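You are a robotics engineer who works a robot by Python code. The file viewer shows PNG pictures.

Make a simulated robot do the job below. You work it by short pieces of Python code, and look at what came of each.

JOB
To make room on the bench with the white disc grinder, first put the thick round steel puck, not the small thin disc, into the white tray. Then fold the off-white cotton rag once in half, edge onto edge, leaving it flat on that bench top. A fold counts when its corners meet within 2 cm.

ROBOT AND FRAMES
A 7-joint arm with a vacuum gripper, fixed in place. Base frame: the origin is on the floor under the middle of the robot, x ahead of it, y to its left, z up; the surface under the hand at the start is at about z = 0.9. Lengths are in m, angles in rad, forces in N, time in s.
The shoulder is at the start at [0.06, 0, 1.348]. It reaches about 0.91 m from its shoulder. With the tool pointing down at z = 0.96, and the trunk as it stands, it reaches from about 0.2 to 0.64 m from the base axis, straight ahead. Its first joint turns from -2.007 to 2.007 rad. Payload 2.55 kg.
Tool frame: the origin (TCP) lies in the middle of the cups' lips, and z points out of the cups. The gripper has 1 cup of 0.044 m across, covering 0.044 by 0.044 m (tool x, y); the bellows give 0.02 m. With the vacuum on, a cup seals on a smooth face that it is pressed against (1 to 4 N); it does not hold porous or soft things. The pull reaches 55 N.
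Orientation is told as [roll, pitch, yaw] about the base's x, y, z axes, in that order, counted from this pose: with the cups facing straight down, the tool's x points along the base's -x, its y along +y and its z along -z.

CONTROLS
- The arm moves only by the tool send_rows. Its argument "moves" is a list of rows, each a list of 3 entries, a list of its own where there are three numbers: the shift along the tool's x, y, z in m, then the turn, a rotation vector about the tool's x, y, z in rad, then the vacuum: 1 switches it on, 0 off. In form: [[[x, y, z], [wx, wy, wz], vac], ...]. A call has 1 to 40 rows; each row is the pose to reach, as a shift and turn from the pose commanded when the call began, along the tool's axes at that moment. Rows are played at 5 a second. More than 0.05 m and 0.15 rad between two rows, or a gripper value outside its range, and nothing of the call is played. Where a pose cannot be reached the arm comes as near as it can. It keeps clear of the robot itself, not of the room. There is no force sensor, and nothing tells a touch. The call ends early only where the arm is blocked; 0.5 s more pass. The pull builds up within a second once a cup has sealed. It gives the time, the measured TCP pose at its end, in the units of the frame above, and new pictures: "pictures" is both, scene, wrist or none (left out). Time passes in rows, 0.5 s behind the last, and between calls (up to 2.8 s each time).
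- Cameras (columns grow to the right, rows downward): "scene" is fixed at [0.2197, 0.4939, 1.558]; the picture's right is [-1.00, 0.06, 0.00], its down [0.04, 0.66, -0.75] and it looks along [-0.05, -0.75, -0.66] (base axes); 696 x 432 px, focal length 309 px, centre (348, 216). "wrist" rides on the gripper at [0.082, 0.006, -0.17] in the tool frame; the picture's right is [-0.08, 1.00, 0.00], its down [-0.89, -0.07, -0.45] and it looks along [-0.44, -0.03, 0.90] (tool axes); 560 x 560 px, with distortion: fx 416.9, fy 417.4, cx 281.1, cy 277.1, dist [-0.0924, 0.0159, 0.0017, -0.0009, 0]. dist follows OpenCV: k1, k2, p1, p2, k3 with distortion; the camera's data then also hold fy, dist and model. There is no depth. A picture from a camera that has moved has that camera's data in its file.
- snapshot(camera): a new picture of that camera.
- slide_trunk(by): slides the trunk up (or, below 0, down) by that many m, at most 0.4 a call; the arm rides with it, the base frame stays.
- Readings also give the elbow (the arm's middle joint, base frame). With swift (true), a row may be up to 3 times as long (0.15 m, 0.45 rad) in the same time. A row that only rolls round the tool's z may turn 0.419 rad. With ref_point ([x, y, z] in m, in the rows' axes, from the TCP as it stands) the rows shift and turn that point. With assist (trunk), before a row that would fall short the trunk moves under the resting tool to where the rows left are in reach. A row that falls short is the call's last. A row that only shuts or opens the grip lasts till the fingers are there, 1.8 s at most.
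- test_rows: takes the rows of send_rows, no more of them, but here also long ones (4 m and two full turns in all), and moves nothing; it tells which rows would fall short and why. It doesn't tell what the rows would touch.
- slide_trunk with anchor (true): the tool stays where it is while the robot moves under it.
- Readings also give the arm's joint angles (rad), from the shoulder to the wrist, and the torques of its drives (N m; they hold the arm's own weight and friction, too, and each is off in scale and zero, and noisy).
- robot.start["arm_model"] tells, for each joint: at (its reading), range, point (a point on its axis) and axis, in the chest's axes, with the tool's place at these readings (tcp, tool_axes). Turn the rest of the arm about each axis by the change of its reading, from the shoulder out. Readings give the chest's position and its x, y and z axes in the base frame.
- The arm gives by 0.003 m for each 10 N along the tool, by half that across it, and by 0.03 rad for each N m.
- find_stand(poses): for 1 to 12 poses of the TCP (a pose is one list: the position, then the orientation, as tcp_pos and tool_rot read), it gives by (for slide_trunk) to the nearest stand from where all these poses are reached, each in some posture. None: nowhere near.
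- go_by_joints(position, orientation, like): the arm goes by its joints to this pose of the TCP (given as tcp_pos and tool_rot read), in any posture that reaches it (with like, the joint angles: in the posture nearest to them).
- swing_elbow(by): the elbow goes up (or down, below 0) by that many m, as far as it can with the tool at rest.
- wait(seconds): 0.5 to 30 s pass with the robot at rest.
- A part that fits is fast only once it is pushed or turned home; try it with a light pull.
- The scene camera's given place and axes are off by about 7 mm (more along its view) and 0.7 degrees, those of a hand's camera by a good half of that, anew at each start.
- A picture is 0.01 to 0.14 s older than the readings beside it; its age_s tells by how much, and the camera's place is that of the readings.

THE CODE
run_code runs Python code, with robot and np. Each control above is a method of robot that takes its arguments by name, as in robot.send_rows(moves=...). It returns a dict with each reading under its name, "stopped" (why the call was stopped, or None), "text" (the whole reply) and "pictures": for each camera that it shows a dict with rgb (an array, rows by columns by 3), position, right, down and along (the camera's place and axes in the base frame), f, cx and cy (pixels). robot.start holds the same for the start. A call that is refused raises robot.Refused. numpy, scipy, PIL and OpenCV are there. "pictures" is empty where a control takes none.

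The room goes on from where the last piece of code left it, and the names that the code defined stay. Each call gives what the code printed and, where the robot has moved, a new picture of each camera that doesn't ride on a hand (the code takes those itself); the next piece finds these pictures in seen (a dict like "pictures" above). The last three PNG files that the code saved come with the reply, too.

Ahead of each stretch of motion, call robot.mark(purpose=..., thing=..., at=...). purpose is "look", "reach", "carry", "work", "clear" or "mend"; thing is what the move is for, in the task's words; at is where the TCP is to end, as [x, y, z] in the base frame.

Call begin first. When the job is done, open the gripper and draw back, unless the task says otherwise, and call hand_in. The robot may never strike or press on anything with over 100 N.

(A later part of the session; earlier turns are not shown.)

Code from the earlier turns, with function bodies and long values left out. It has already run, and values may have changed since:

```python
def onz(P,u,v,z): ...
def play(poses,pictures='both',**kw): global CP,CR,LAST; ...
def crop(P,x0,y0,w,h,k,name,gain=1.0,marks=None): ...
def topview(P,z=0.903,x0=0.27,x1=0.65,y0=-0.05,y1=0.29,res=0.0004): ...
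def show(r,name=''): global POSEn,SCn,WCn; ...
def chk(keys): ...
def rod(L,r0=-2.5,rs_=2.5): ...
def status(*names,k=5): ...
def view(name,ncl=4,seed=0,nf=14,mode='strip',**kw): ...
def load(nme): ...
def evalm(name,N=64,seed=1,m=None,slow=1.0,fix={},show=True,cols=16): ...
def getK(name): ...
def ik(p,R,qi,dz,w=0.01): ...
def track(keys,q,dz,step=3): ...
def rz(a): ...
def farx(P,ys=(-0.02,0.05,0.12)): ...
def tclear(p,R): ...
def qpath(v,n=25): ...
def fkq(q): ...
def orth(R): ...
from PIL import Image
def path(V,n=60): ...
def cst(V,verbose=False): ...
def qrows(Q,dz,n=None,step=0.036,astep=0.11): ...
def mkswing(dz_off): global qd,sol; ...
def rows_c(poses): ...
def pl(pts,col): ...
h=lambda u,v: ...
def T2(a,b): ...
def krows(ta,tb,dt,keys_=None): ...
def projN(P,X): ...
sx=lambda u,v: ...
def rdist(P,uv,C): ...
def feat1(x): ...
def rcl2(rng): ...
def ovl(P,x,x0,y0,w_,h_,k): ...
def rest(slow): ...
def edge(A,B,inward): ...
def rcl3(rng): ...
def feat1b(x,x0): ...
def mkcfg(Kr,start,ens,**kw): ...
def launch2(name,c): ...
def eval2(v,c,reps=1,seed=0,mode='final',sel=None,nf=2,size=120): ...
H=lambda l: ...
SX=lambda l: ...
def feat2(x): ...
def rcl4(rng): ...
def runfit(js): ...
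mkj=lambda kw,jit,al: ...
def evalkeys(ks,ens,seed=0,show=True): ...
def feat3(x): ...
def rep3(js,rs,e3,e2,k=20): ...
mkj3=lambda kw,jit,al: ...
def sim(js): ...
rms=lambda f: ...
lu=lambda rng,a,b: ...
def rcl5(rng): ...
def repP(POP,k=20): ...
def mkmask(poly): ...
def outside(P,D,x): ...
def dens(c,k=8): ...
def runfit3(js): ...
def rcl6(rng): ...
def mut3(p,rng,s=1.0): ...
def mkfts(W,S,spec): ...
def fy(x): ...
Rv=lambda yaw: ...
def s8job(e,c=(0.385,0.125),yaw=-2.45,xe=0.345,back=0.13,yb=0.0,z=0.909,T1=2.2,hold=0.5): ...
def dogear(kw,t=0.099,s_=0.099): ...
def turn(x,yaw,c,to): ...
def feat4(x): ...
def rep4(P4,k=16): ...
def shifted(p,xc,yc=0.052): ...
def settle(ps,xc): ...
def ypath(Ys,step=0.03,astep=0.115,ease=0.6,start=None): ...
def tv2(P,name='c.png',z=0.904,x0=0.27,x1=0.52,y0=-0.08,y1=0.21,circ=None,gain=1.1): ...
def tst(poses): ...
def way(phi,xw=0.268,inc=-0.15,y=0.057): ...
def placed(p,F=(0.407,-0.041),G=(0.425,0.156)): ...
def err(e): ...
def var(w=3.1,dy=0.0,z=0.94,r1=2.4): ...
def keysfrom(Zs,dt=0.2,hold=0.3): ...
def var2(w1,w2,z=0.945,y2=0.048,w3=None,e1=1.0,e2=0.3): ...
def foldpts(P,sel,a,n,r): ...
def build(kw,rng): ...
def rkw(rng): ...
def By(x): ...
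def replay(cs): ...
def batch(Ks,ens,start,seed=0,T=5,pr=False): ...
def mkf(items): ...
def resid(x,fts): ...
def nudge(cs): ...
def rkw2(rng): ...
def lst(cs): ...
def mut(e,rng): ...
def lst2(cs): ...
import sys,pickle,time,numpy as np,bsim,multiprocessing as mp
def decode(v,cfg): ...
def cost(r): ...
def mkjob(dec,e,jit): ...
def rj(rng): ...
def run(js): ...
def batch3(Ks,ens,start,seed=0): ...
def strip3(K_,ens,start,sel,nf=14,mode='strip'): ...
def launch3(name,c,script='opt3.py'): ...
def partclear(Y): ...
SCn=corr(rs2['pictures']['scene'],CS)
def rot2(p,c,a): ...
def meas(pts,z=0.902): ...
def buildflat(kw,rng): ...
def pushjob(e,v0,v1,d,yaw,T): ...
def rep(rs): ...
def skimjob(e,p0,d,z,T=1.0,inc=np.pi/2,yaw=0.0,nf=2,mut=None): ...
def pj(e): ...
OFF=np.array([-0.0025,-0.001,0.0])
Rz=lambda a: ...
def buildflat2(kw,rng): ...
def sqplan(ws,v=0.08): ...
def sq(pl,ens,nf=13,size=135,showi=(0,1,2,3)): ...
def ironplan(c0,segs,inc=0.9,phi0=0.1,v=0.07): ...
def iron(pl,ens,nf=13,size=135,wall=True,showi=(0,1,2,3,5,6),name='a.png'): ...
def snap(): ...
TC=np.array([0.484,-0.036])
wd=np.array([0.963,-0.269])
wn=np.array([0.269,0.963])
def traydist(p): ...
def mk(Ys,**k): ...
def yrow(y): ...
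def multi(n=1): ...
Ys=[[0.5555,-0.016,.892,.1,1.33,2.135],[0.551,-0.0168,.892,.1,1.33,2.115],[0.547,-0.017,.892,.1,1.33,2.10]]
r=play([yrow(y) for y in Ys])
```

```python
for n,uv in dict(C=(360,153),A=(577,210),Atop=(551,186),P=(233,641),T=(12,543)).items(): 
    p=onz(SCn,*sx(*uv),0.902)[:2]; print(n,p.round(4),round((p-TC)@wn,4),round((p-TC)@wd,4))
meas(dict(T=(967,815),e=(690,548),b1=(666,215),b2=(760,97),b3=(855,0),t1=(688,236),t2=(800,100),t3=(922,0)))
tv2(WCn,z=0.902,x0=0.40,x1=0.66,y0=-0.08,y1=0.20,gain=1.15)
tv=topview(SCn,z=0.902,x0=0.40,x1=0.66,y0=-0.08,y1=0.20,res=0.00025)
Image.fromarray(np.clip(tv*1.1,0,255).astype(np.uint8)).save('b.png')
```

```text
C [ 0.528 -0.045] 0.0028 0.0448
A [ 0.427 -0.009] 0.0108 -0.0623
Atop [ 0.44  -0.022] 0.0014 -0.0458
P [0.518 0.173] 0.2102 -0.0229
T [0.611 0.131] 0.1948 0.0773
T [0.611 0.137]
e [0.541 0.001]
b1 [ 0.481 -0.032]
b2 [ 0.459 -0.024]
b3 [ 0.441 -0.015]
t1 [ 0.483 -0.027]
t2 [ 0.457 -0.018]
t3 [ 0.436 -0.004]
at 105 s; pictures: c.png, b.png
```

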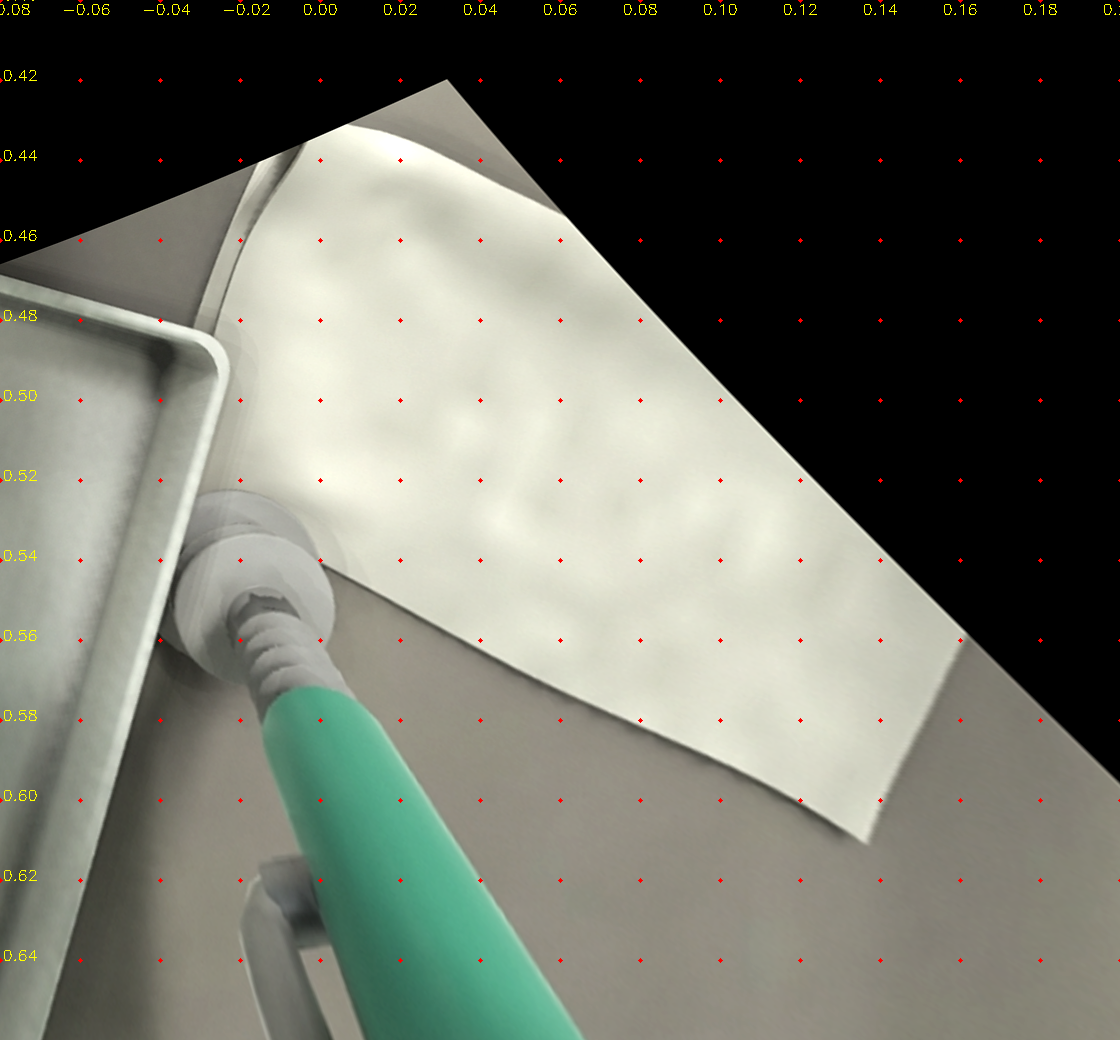

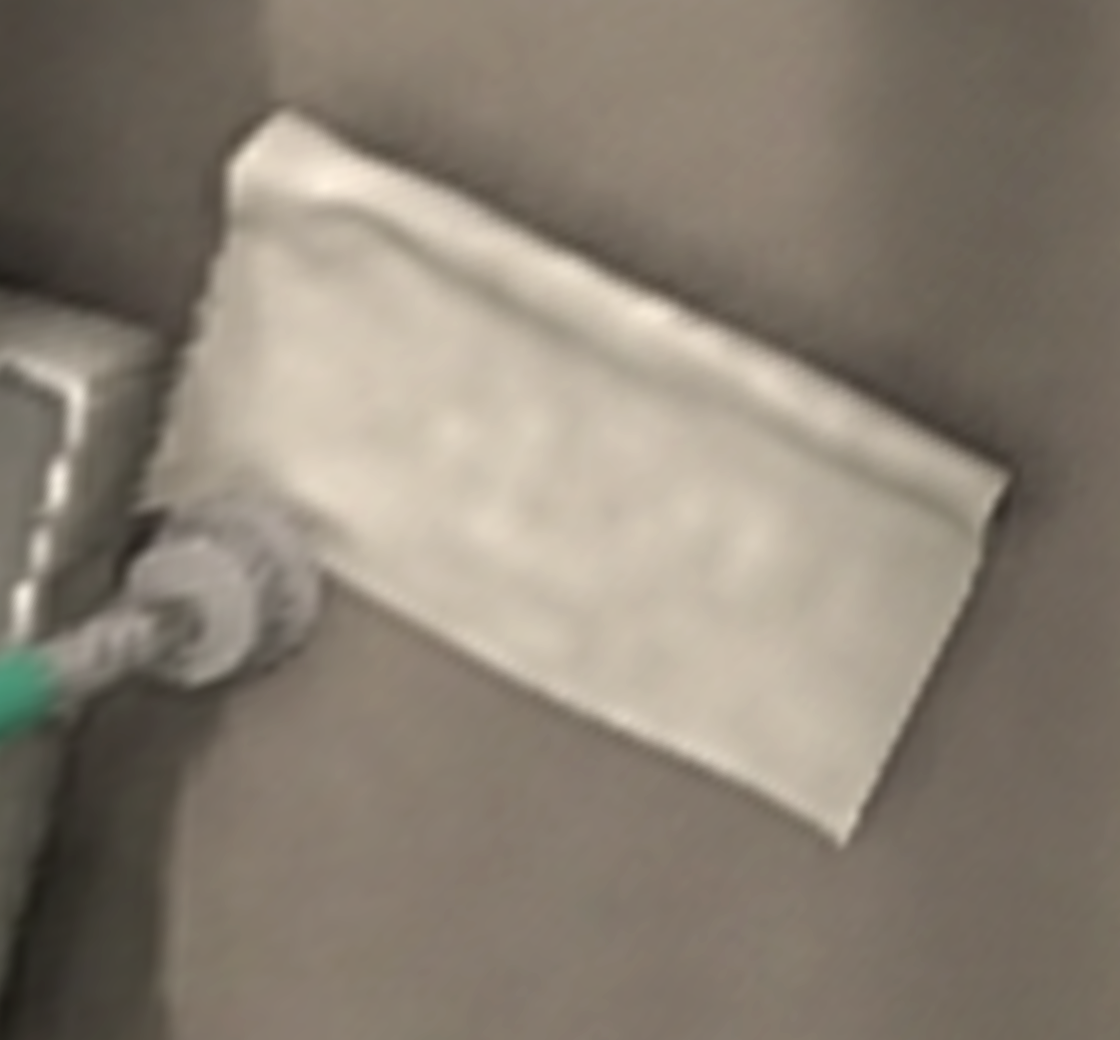

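```python
pre=[[0.547,-0.0175,.896,.1,1.33,2.10],[0.547,-0.0195,.903,.1,1.33,2.10]]
Ys=[pre[-1],[0.547,-0.017,.916,.1,1.33,2.13],[0.539,0.02,.926,.1,1.345,2.35],[0.530,0.056,.914,.1,1.35,2.6]]
rows,Z=mk(Ys,step=0.022,astep=0.12,ease=0.4)
rows=[yrow(y) for y in pre]+rows
t=tst(rows); print(t)
assert 'every row' in t
robot.mark(purpose='mend',thing='off-white cotton rag',at=[0.530,0.056,0.914])
r=play(rows); Ycur=np.array(Ys[-1]); show(r)
tv2(WCn,z=0.902,x0=0.40,x1=0.66,y0=-0.08,y1=0.20,circ=np.array(r['tcp_pos'][:2]))
```

```text
every row is in reach
stopped None [] t 107.2 tcp [0.5267, 0.056, 0.9131] cmd [0.528 0.055 0.914] rot [0.113, -0.185, 0.916] cmd [ 0.115 -0.189  0.918]
 q [0.01, 0.686, 0.028, 1.728, -2.801, -0.707, 1.944] tau [-0.91, -14.26, -8.74, -4.79, 0.17, -0.18, -0.12] chest [0.0022, 0.0019, 1.1828]
at 107 s; pictures: scene, a.png, b.png, c.png
```

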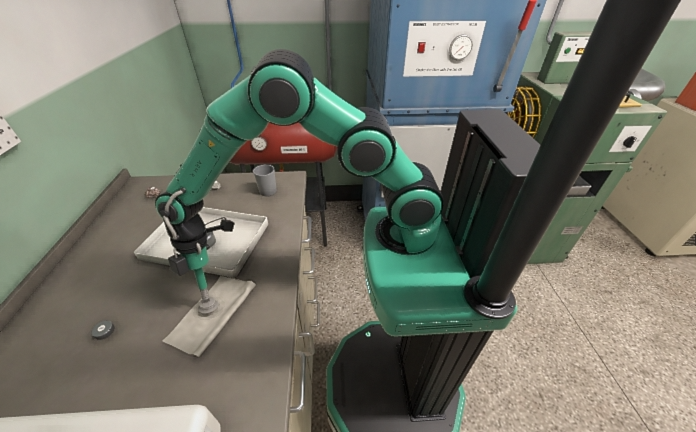

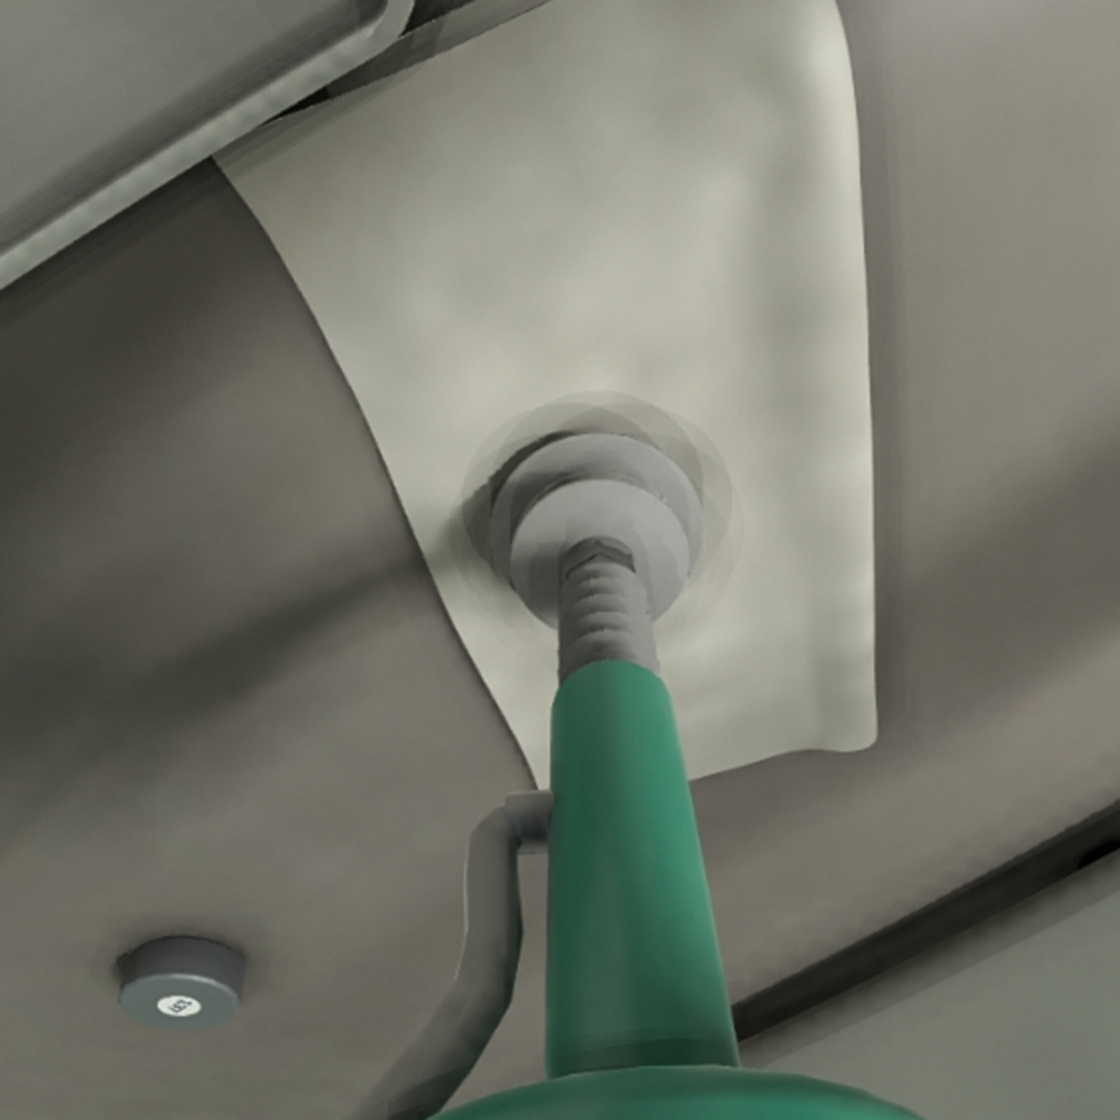

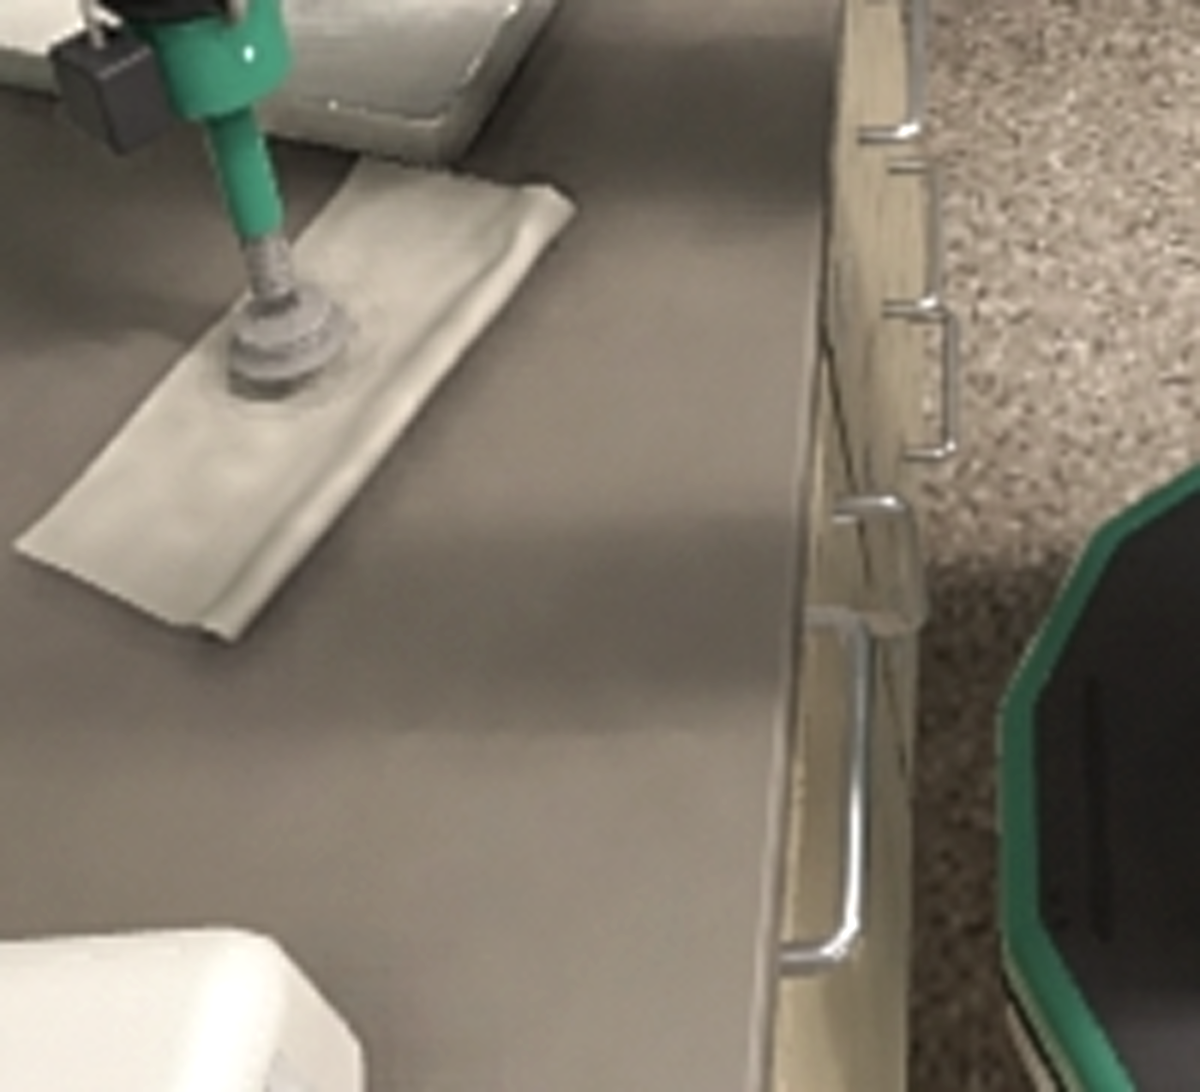

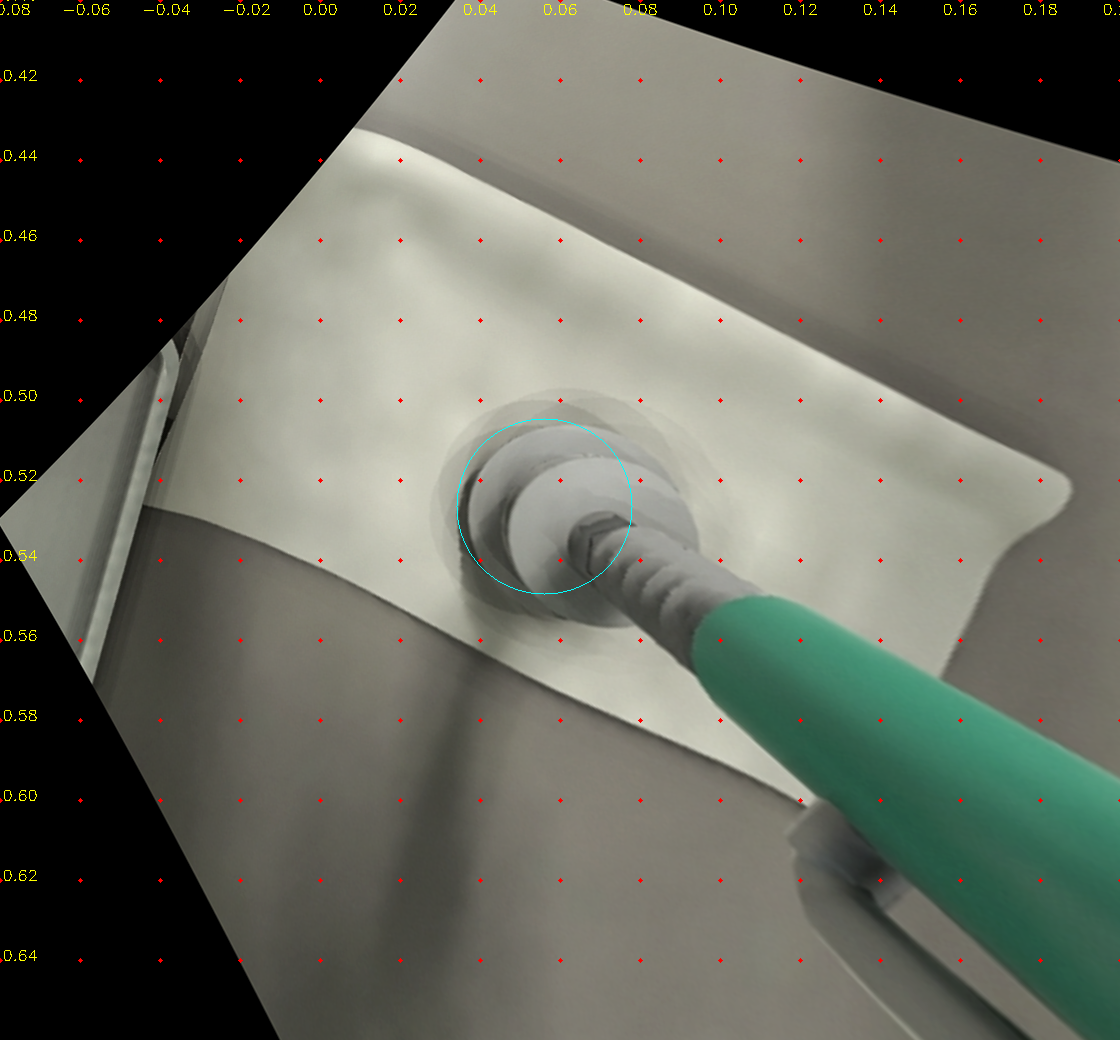

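```python
c0=np.array([0.527,0.056])
rag=dict(A=np.array([0.427,-0.009]),C=np.array([0.526,-0.045]),F=np.array([0.505,-0.037]),N=np.array([0.46,-0.024]),M1=np.array([0.437,0.02]),M2=np.array([0.458,0.06]),M3=np.array([0.478,0.10]),P=np.array([0.518,0.177]),T=np.array([0.611,0.137]))
pre=[[0.530,0.057,.903,.1,1.35,2.6],[0.530,0.061,.895,.1,1.35,2.6]]
Ys=[pre[-1],[0.533,0.08,.895,.1,1.35,2.75],[0.53,0.09,.895,.1,1.35,3.2],[0.526,0.085,.895,.1,1.35,3.75],[0.521,0.062,.895,.1,1.35,4.2],[0.517,0.039,.895,.1,1.35,4.33]]
rows,Z=mk(Ys,step=0.018,astep=0.13,ease=0.4)
Y0=np.array(pre[-1][:2])+OFF[:2]
for z in Z:
    d=z[:2]-Y0; a=z[5]-2.6
    print(z[[0,1,5]].round(3),{k:float(round(traydist(rot2(p,c0,a)+d),3)) for k,p in rag.items()})
print({k:(rot2(p,c0,a)+d).round(3) for k,p in rag.items()})
rowsT=[yrow(y) for y in pre]+rows
print(len(rowsT),tst(rowsT))
rows2,_=mk([Ys[-1],[0.517,0.036,.915,.1,1.35,4.33],[0.605,0.065,.915,.1,1.29,4.6],[0.605,0.065,.892,.1,1.29,4.6],[0.60,0.045,.892,.1,1.29,4.6]],step=0.03)
print(tst(rowsT+rows2))
```

```text
[0.529 0.07  2.666] {'A': 0.059, 'C': 0.015, 'F': 0.015, 'N': 0.025, 'M1': 0.074, 'M2': 0.105, 'M3': 0.143, 'P': 0.224, 'T': 0.215}
[0.53  0.079 2.755] {'A': 0.053, 'C': 0.027, 'F': 0.026, 'N': 0.023, 'M1': 0.072, 'M2': 0.107, 'M3': 0.147, 'P': 0.23, 'T': 0.228}
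[0.53  0.083 2.857] {'A': 0.044, 'C': 0.035, 'F': 0.032, 'N': 0.021, 'M1': 0.066, 'M2': 0.104, 'M3': 0.146, 'P': 0.23, 'T': 0.235}
[0.529 0.086 2.969] {'A': 0.033, 'C': 0.044, 'F': 0.038, 'N': 0.022, 'M1': 0.058, 'M2': 0.099, 'M3': 0.143, 'P': 0.228, 'T': 0.241}
[0.528 0.088 3.09 ] {'A': 0.021, 'C': 0.054, 'F': 0.045, 'N': 0.024, 'M1': 0.05, 'M2': 0.093, 'M3': 0.138, 'P': 0.224, 'T': 0.244}
[0.527 0.089 3.217] {'A': 0.01, 'C': 0.064, 'F': 0.052, 'N': 0.026, 'M1': 0.041, 'M2': 0.086, 'M3': 0.13, 'P': 0.217, 'T': 0.244}
[0.526 0.089 3.348] {'A': 0.008, 'C': 0.074, 'F': 0.06, 'N': 0.028, 'M1': 0.033, 'M2': 0.077, 'M3': 0.122, 'P': 0.208, 'T': 0.242}
[0.526 0.088 3.481] {'A': 0.008, 'C': 0.084, 'F': 0.068, 'N': 0.033, 'M1': 0.029, 'M2': 0.069, 'M3': 0.112, 'P': 0.198, 'T': 0.238}
[0.525 0.086 3.615] {'A': 0.01, 'C': 0.095, 'F': 0.077, 'N': 0.038, 'M1': 0.028, 'M2': 0.061, 'M3': 0.102, 'P': 0.187, 'T': 0.233}
[0.524 0.084 3.746] {'A': 0.014, 'C': 0.106, 'F': 0.086, 'N': 0.044, 'M1': 0.028, 'M2': 0.055, 'M3': 0.092, 'P': 0.175, 'T': 0.226}
[0.522 0.081 3.873] {'A': 0.017, 'C': 0.115, 'F': 0.095, 'N': 0.05, 'M1': 0.028, 'M2': 0.05, 'M3': 0.081, 'P': 0.161, 'T': 0.217}
[0.521 0.076 3.994] {'A': 0.02, 'C': 0.122, 'F': 0.1, 'N': 0.054, 'M1': 0.027, 'M2': 0.044, 'M3': 0.069, 'P': 0.146, 'T': 0.206}
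[0.52  0.069 4.106] {'A': 0.022, 'C': 0.126, 'F': 0.104, 'N': 0.057, 'M1': 0.026, 'M2': 0.038, 'M3': 0.056, 'P': 0.131, 'T': 0.194}
[0.518 0.06  4.208] {'A': 0.022, 'C': 0.128, 'F': 0.105, 'N': 0.058, 'M1': 0.023, 'M2': 0.031, 'M3': 0.042, 'P': 0.117, 'T': 0.18}
[0.516 0.048 4.283] {'A': 0.018, 'C': 0.123, 'F': 0.1, 'N': 0.054, 'M1': 0.016, 'M2': 0.02, 'M3': 0.027, 'P': 0.105, 'T': 0.165}
[0.515 0.038 4.33 ] {'A': 0.012, 'C': 0.117, 'F': 0.094, 'N': 0.048, 'M1': 0.009, 'M2': 0.011, 'M3': 0.016, 'P': 0.098, 'T': 0.154}
{'A': array([ 0.594, -0.054]), 'C': array([0.614, 0.049]), 'F': array([0.609, 0.027]), 'N': array([ 0.604, -0.019]), 'M1': array([ 0.564, -0.049]), 'M2': array([ 0.521, -0.035]), 'M3': array([ 0.478, -0.021]), 'P': array([0.396, 0.006]), 'T': array([0.421, 0.104])}
18 every row is in reach
every row is in reach
at 107 s; pictures: scene
```

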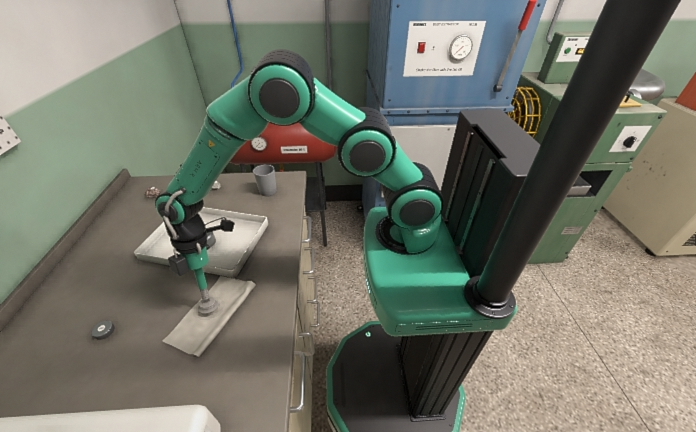

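```python
Ys=[pre[-1],[0.533,0.083,.895,.1,1.35,2.75],[0.53,0.10,.895,.1,1.35,3.2],[0.526,0.094,.895,.1,1.35,3.75],[0.521,0.064,.895,.1,1.35,4.2],[0.517,0.039,.895,.1,1.35,4.33]]
rows,Z=mk(Ys,step=0.018,astep=0.13,ease=0.4)
robot.mark(purpose='mend',thing='off-white cotton rag',at=[0.517,0.039,0.896])
r=play([yrow(y) for y in pre]+rows); Ycur=np.array(Ys[-1]); show(r)
tv2(WCn,z=0.902,x0=0.38,x1=0.66,y0=-0.10,y1=0.14)
```

```text
stopped None [] t 111.3 tcp [0.516, 0.0392, 0.8947] cmd [0.515 0.038 0.895] rot [-0.203, -0.079, 2.669] cmd [-0.205 -0.082  2.668]
 q [0.047, 0.651, 0.131, 1.714, -2.782, -0.665, 0.148] tau [-0.2, -14.23, -8.41, -3.57, 0.03, 0.14, -0.02] chest [0.0021, 0.0019, 1.1828]
at 111 s; pictures: scene, a.png, b.png, c.png
```

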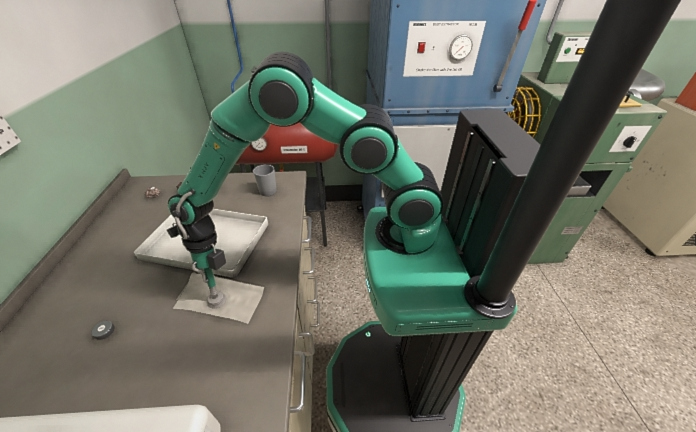

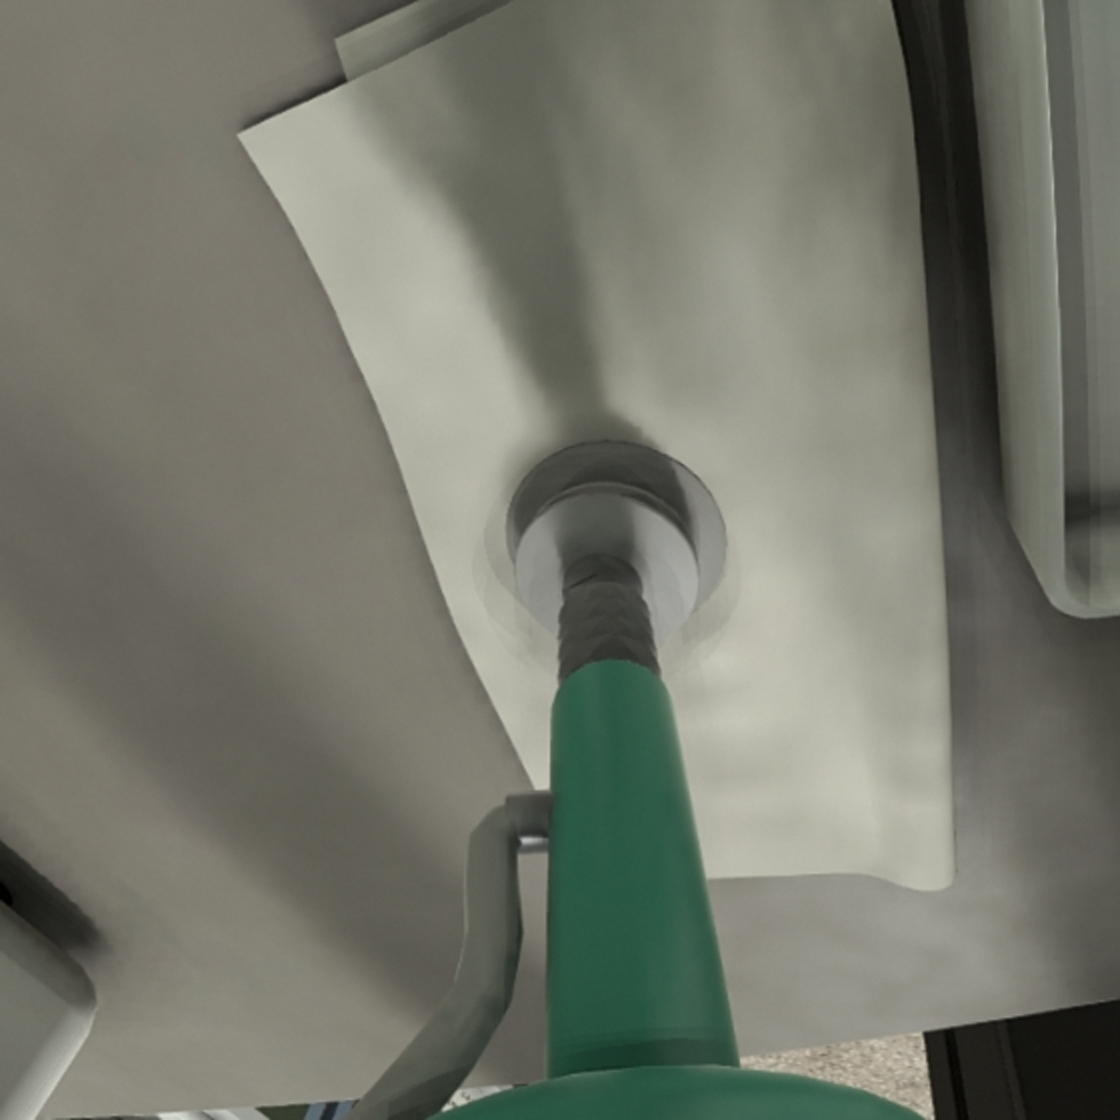

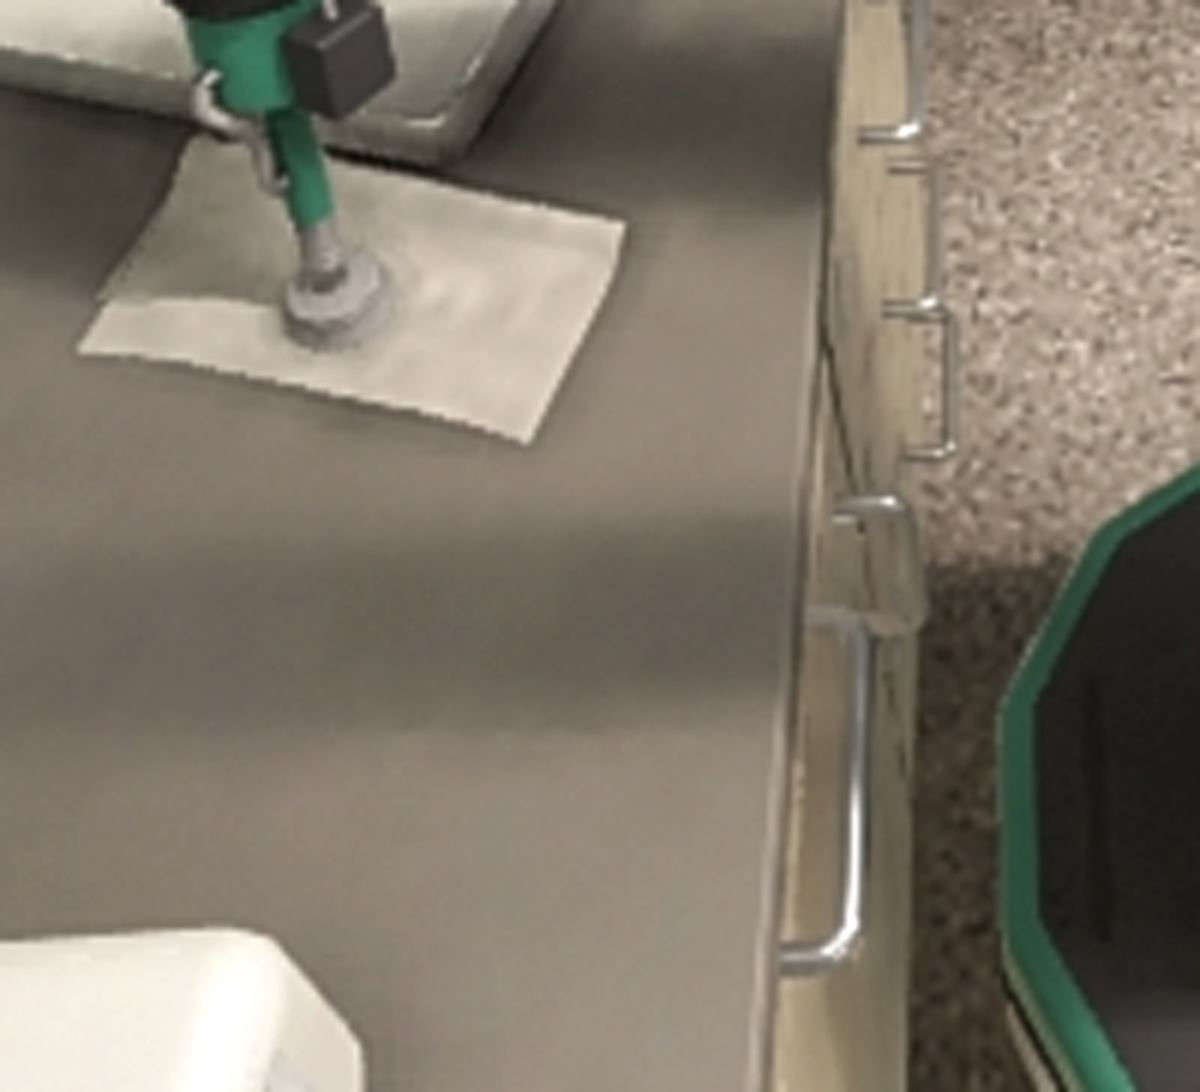

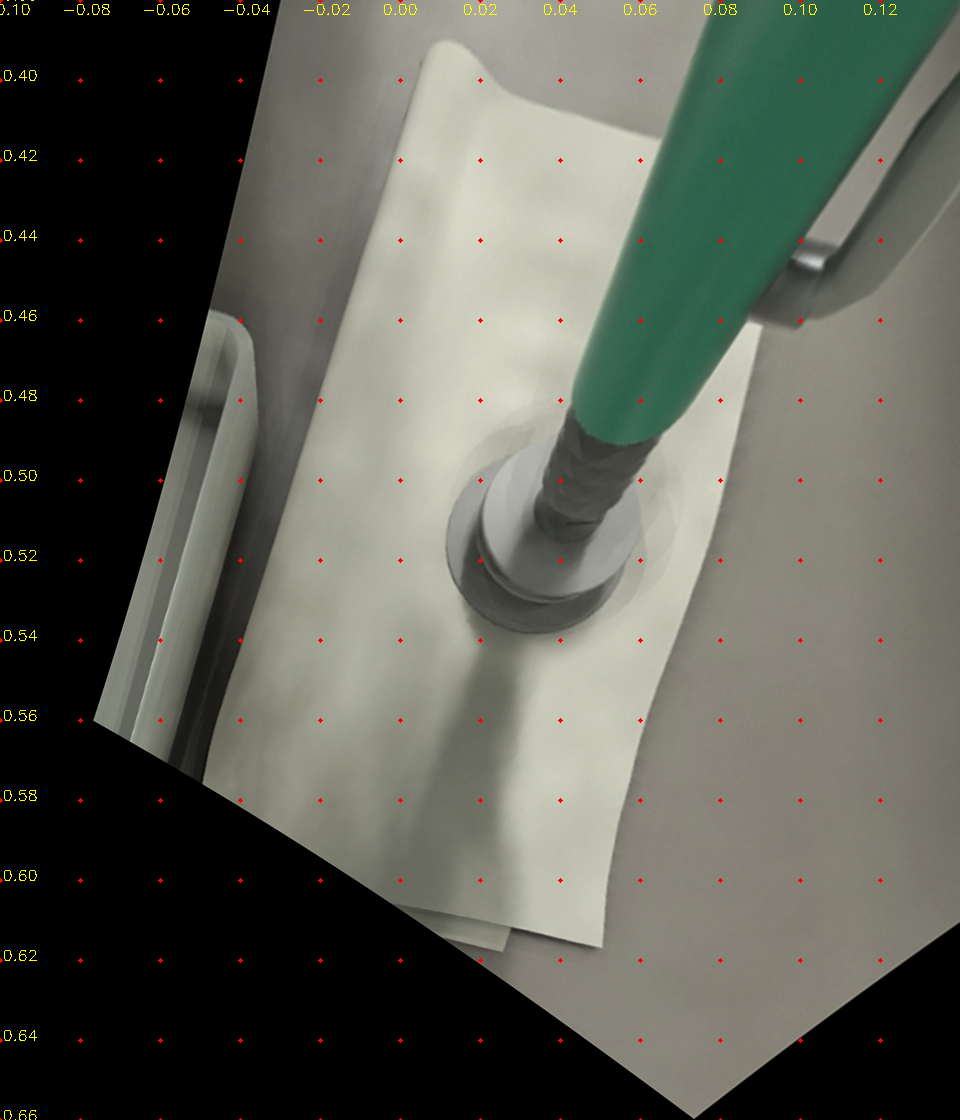

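```python
pre=[[0.515,0.033,.895,.1,1.35,4.345],[0.5145,0.029,.897,.1,1.35,4.345],[0.5145,0.0265,.904,.1,1.35,4.345]]
Ys=[pre[-1],[0.517,0.029,.917,.1,1.35,4.33],[0.56,0.048,.928,.1,1.32,4.18],[0.609,0.063,.913,.1,1.29,4.0]]
rows,Z=mk(Ys,step=0.024,astep=0.12,ease=0.4)
rows=[yrow(y) for y in pre]+rows
t=tst(rows); print(t)
assert 'every row' in t
robot.mark(purpose='mend',thing='off-white cotton rag',at=[0.609,0.063,0.913])
r=play(rows); Ycur=np.array(Ys[-1]); show(r)
tv2(WCn,z=0.902,x0=0.42,x1=0.68,y0=-0.10,y1=0.14,circ=np.array(r['tcp_pos'][:2]))
```

```text
every row is in reach
stopped None [] t 113.6 tcp [0.6084, 0.0646, 0.9161] cmd [0.607 0.062 0.913] rot [-0.216, -0.184, 2.351] cmd [-0.215 -0.182  2.349]
 q [0.024, 0.901, 0.014, 1.328, -2.782, -0.909, 0.562] tau [-0.19, -17.85, -9.95, -5.05, 0.38, 0.01, -0.11] chest [0.0029, 0.002, 1.1828]
at 114 s; pictures: scene, a.png, b.png, c.png
```

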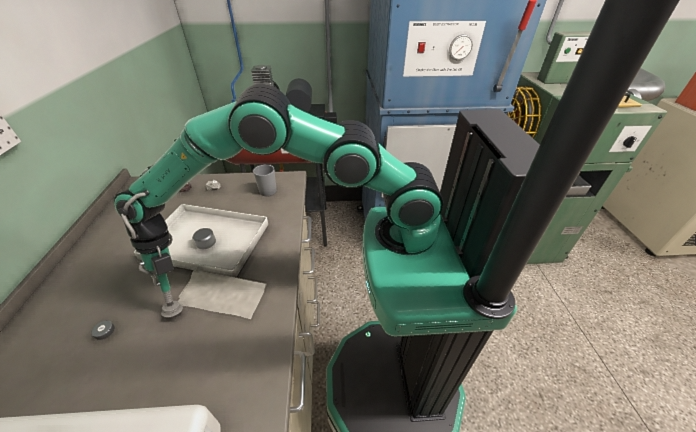

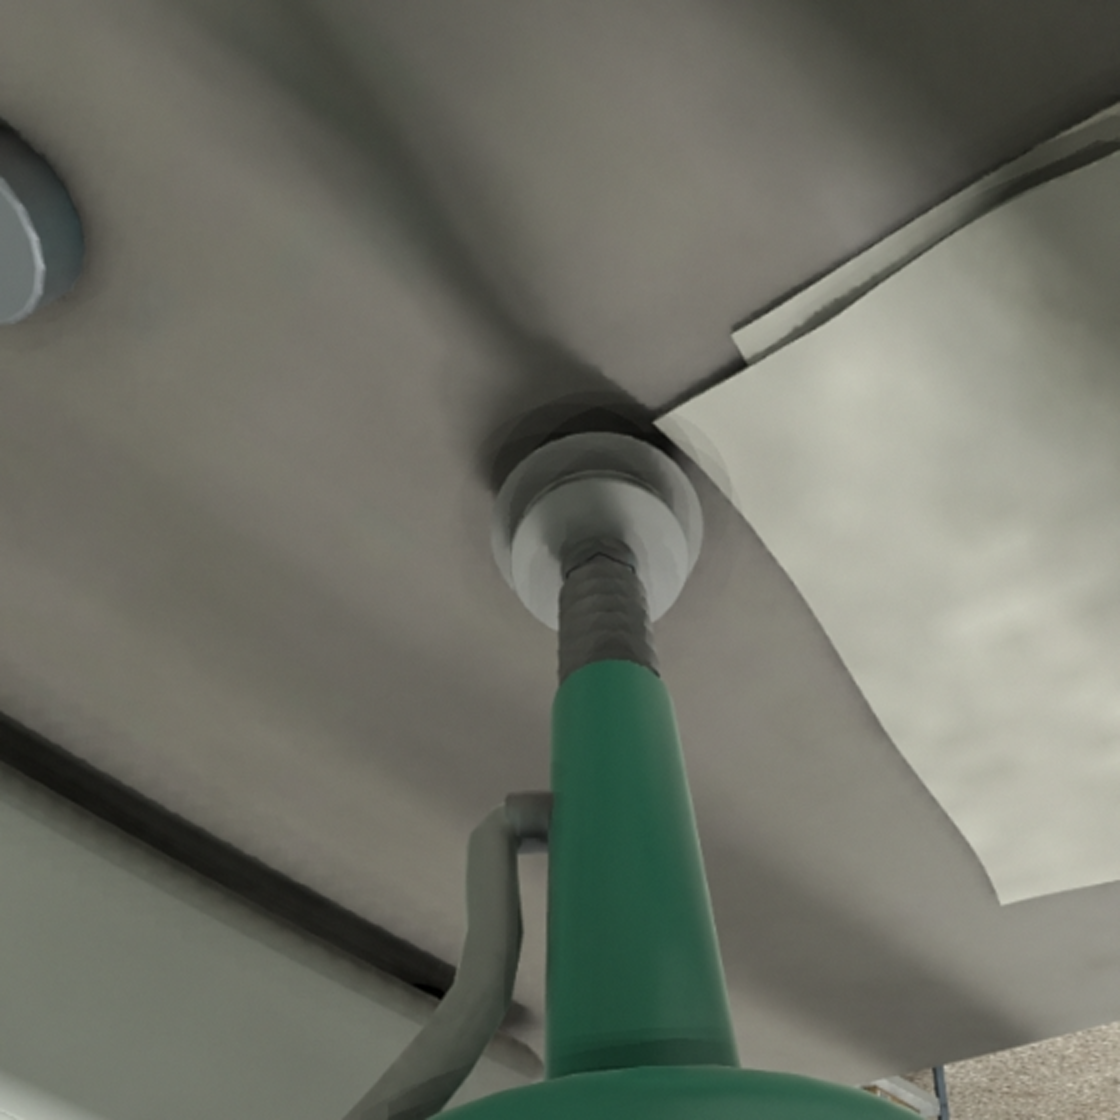

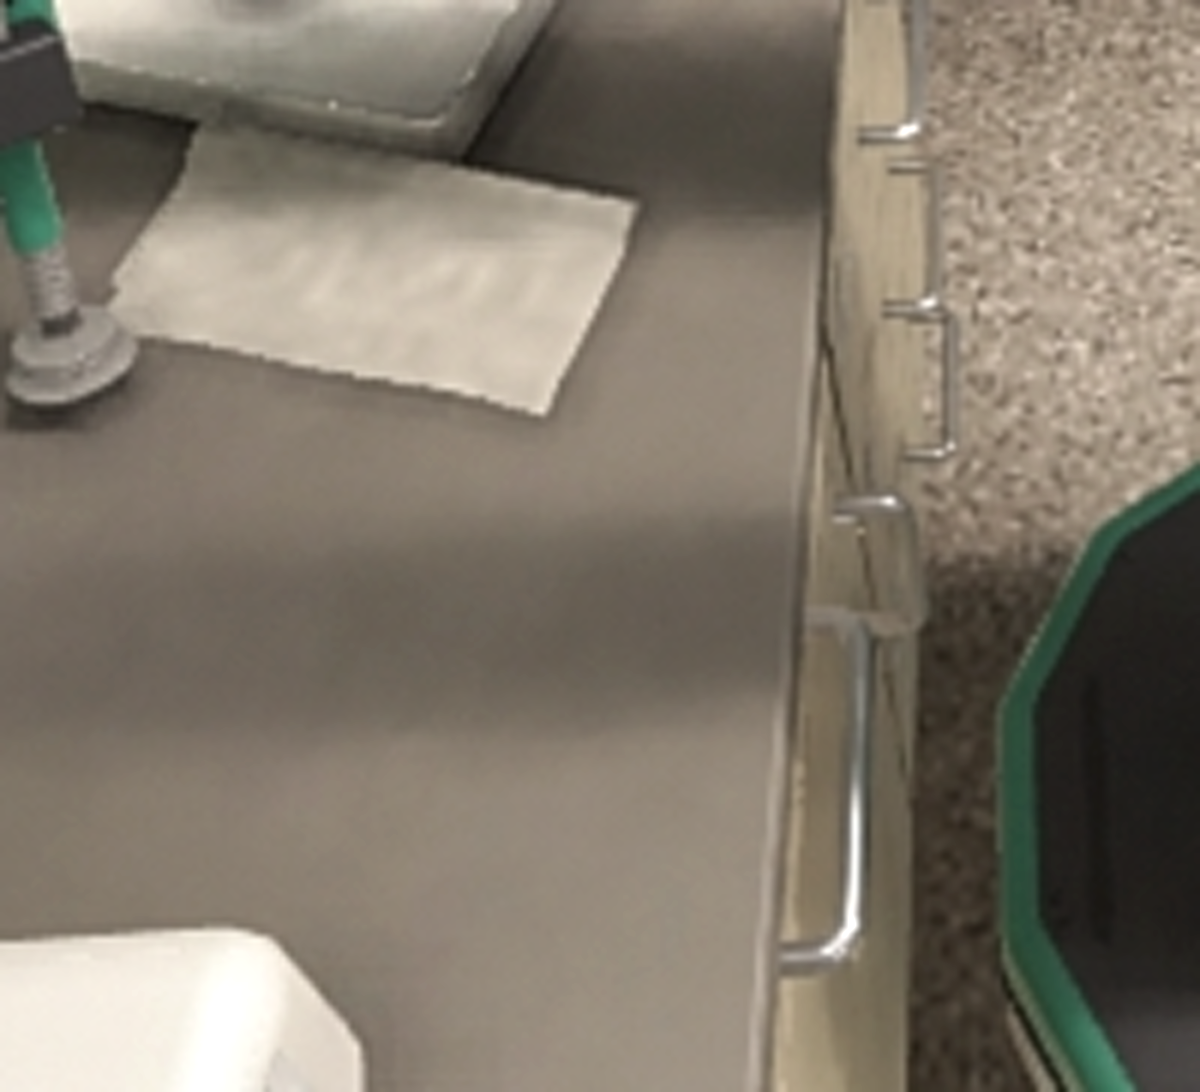

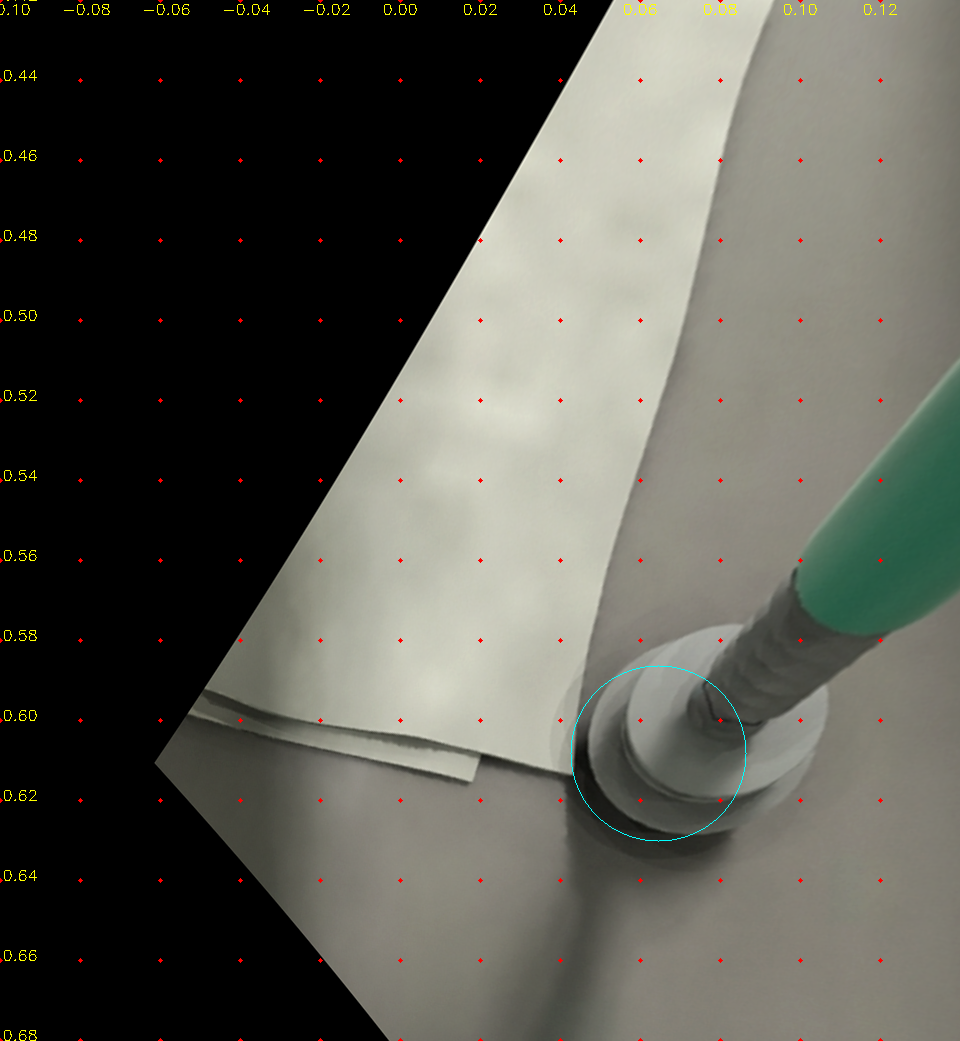

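```python
Ys=[[0.608,0.0585,.906,.1,1.29,4.0],[0.608,0.0585,.899,.1,1.29,4.0],[0.608,0.0595,.894,.1,1.29,4.0],[0.608,0.058,.891,.1,1.29,3.99],[0.6085,0.054,.891,.1,1.29,3.97]]
robot.mark(purpose='work',thing='off-white cotton rag',at=[0.608,0.054,0.894])
r=play([yrow(y) for y in Ys]); Ycur=np.array(Ys[-1]); show(r)
tv2(WCn,z=0.902,x0=0.42,x1=0.68,y0=-0.10,y1=0.14)
```

```text
stopped None [] t 115.0 tcp [0.6075, 0.0557, 0.8924] cmd [0.606 0.053 0.891] rot [-0.209, -0.186, 2.319] cmd [-0.209 -0.188  2.319]
 q [0.04, 0.937, 0.03, 1.314, -2.772, -0.876, 0.562] tau [-0.3, -15.98, -8.6, -4.23, 0.09, 0.09, -0.05] chest [0.0024, 0.002, 1.1828]
at 115 s; pictures: scene, a.png, b.png, c.png
```

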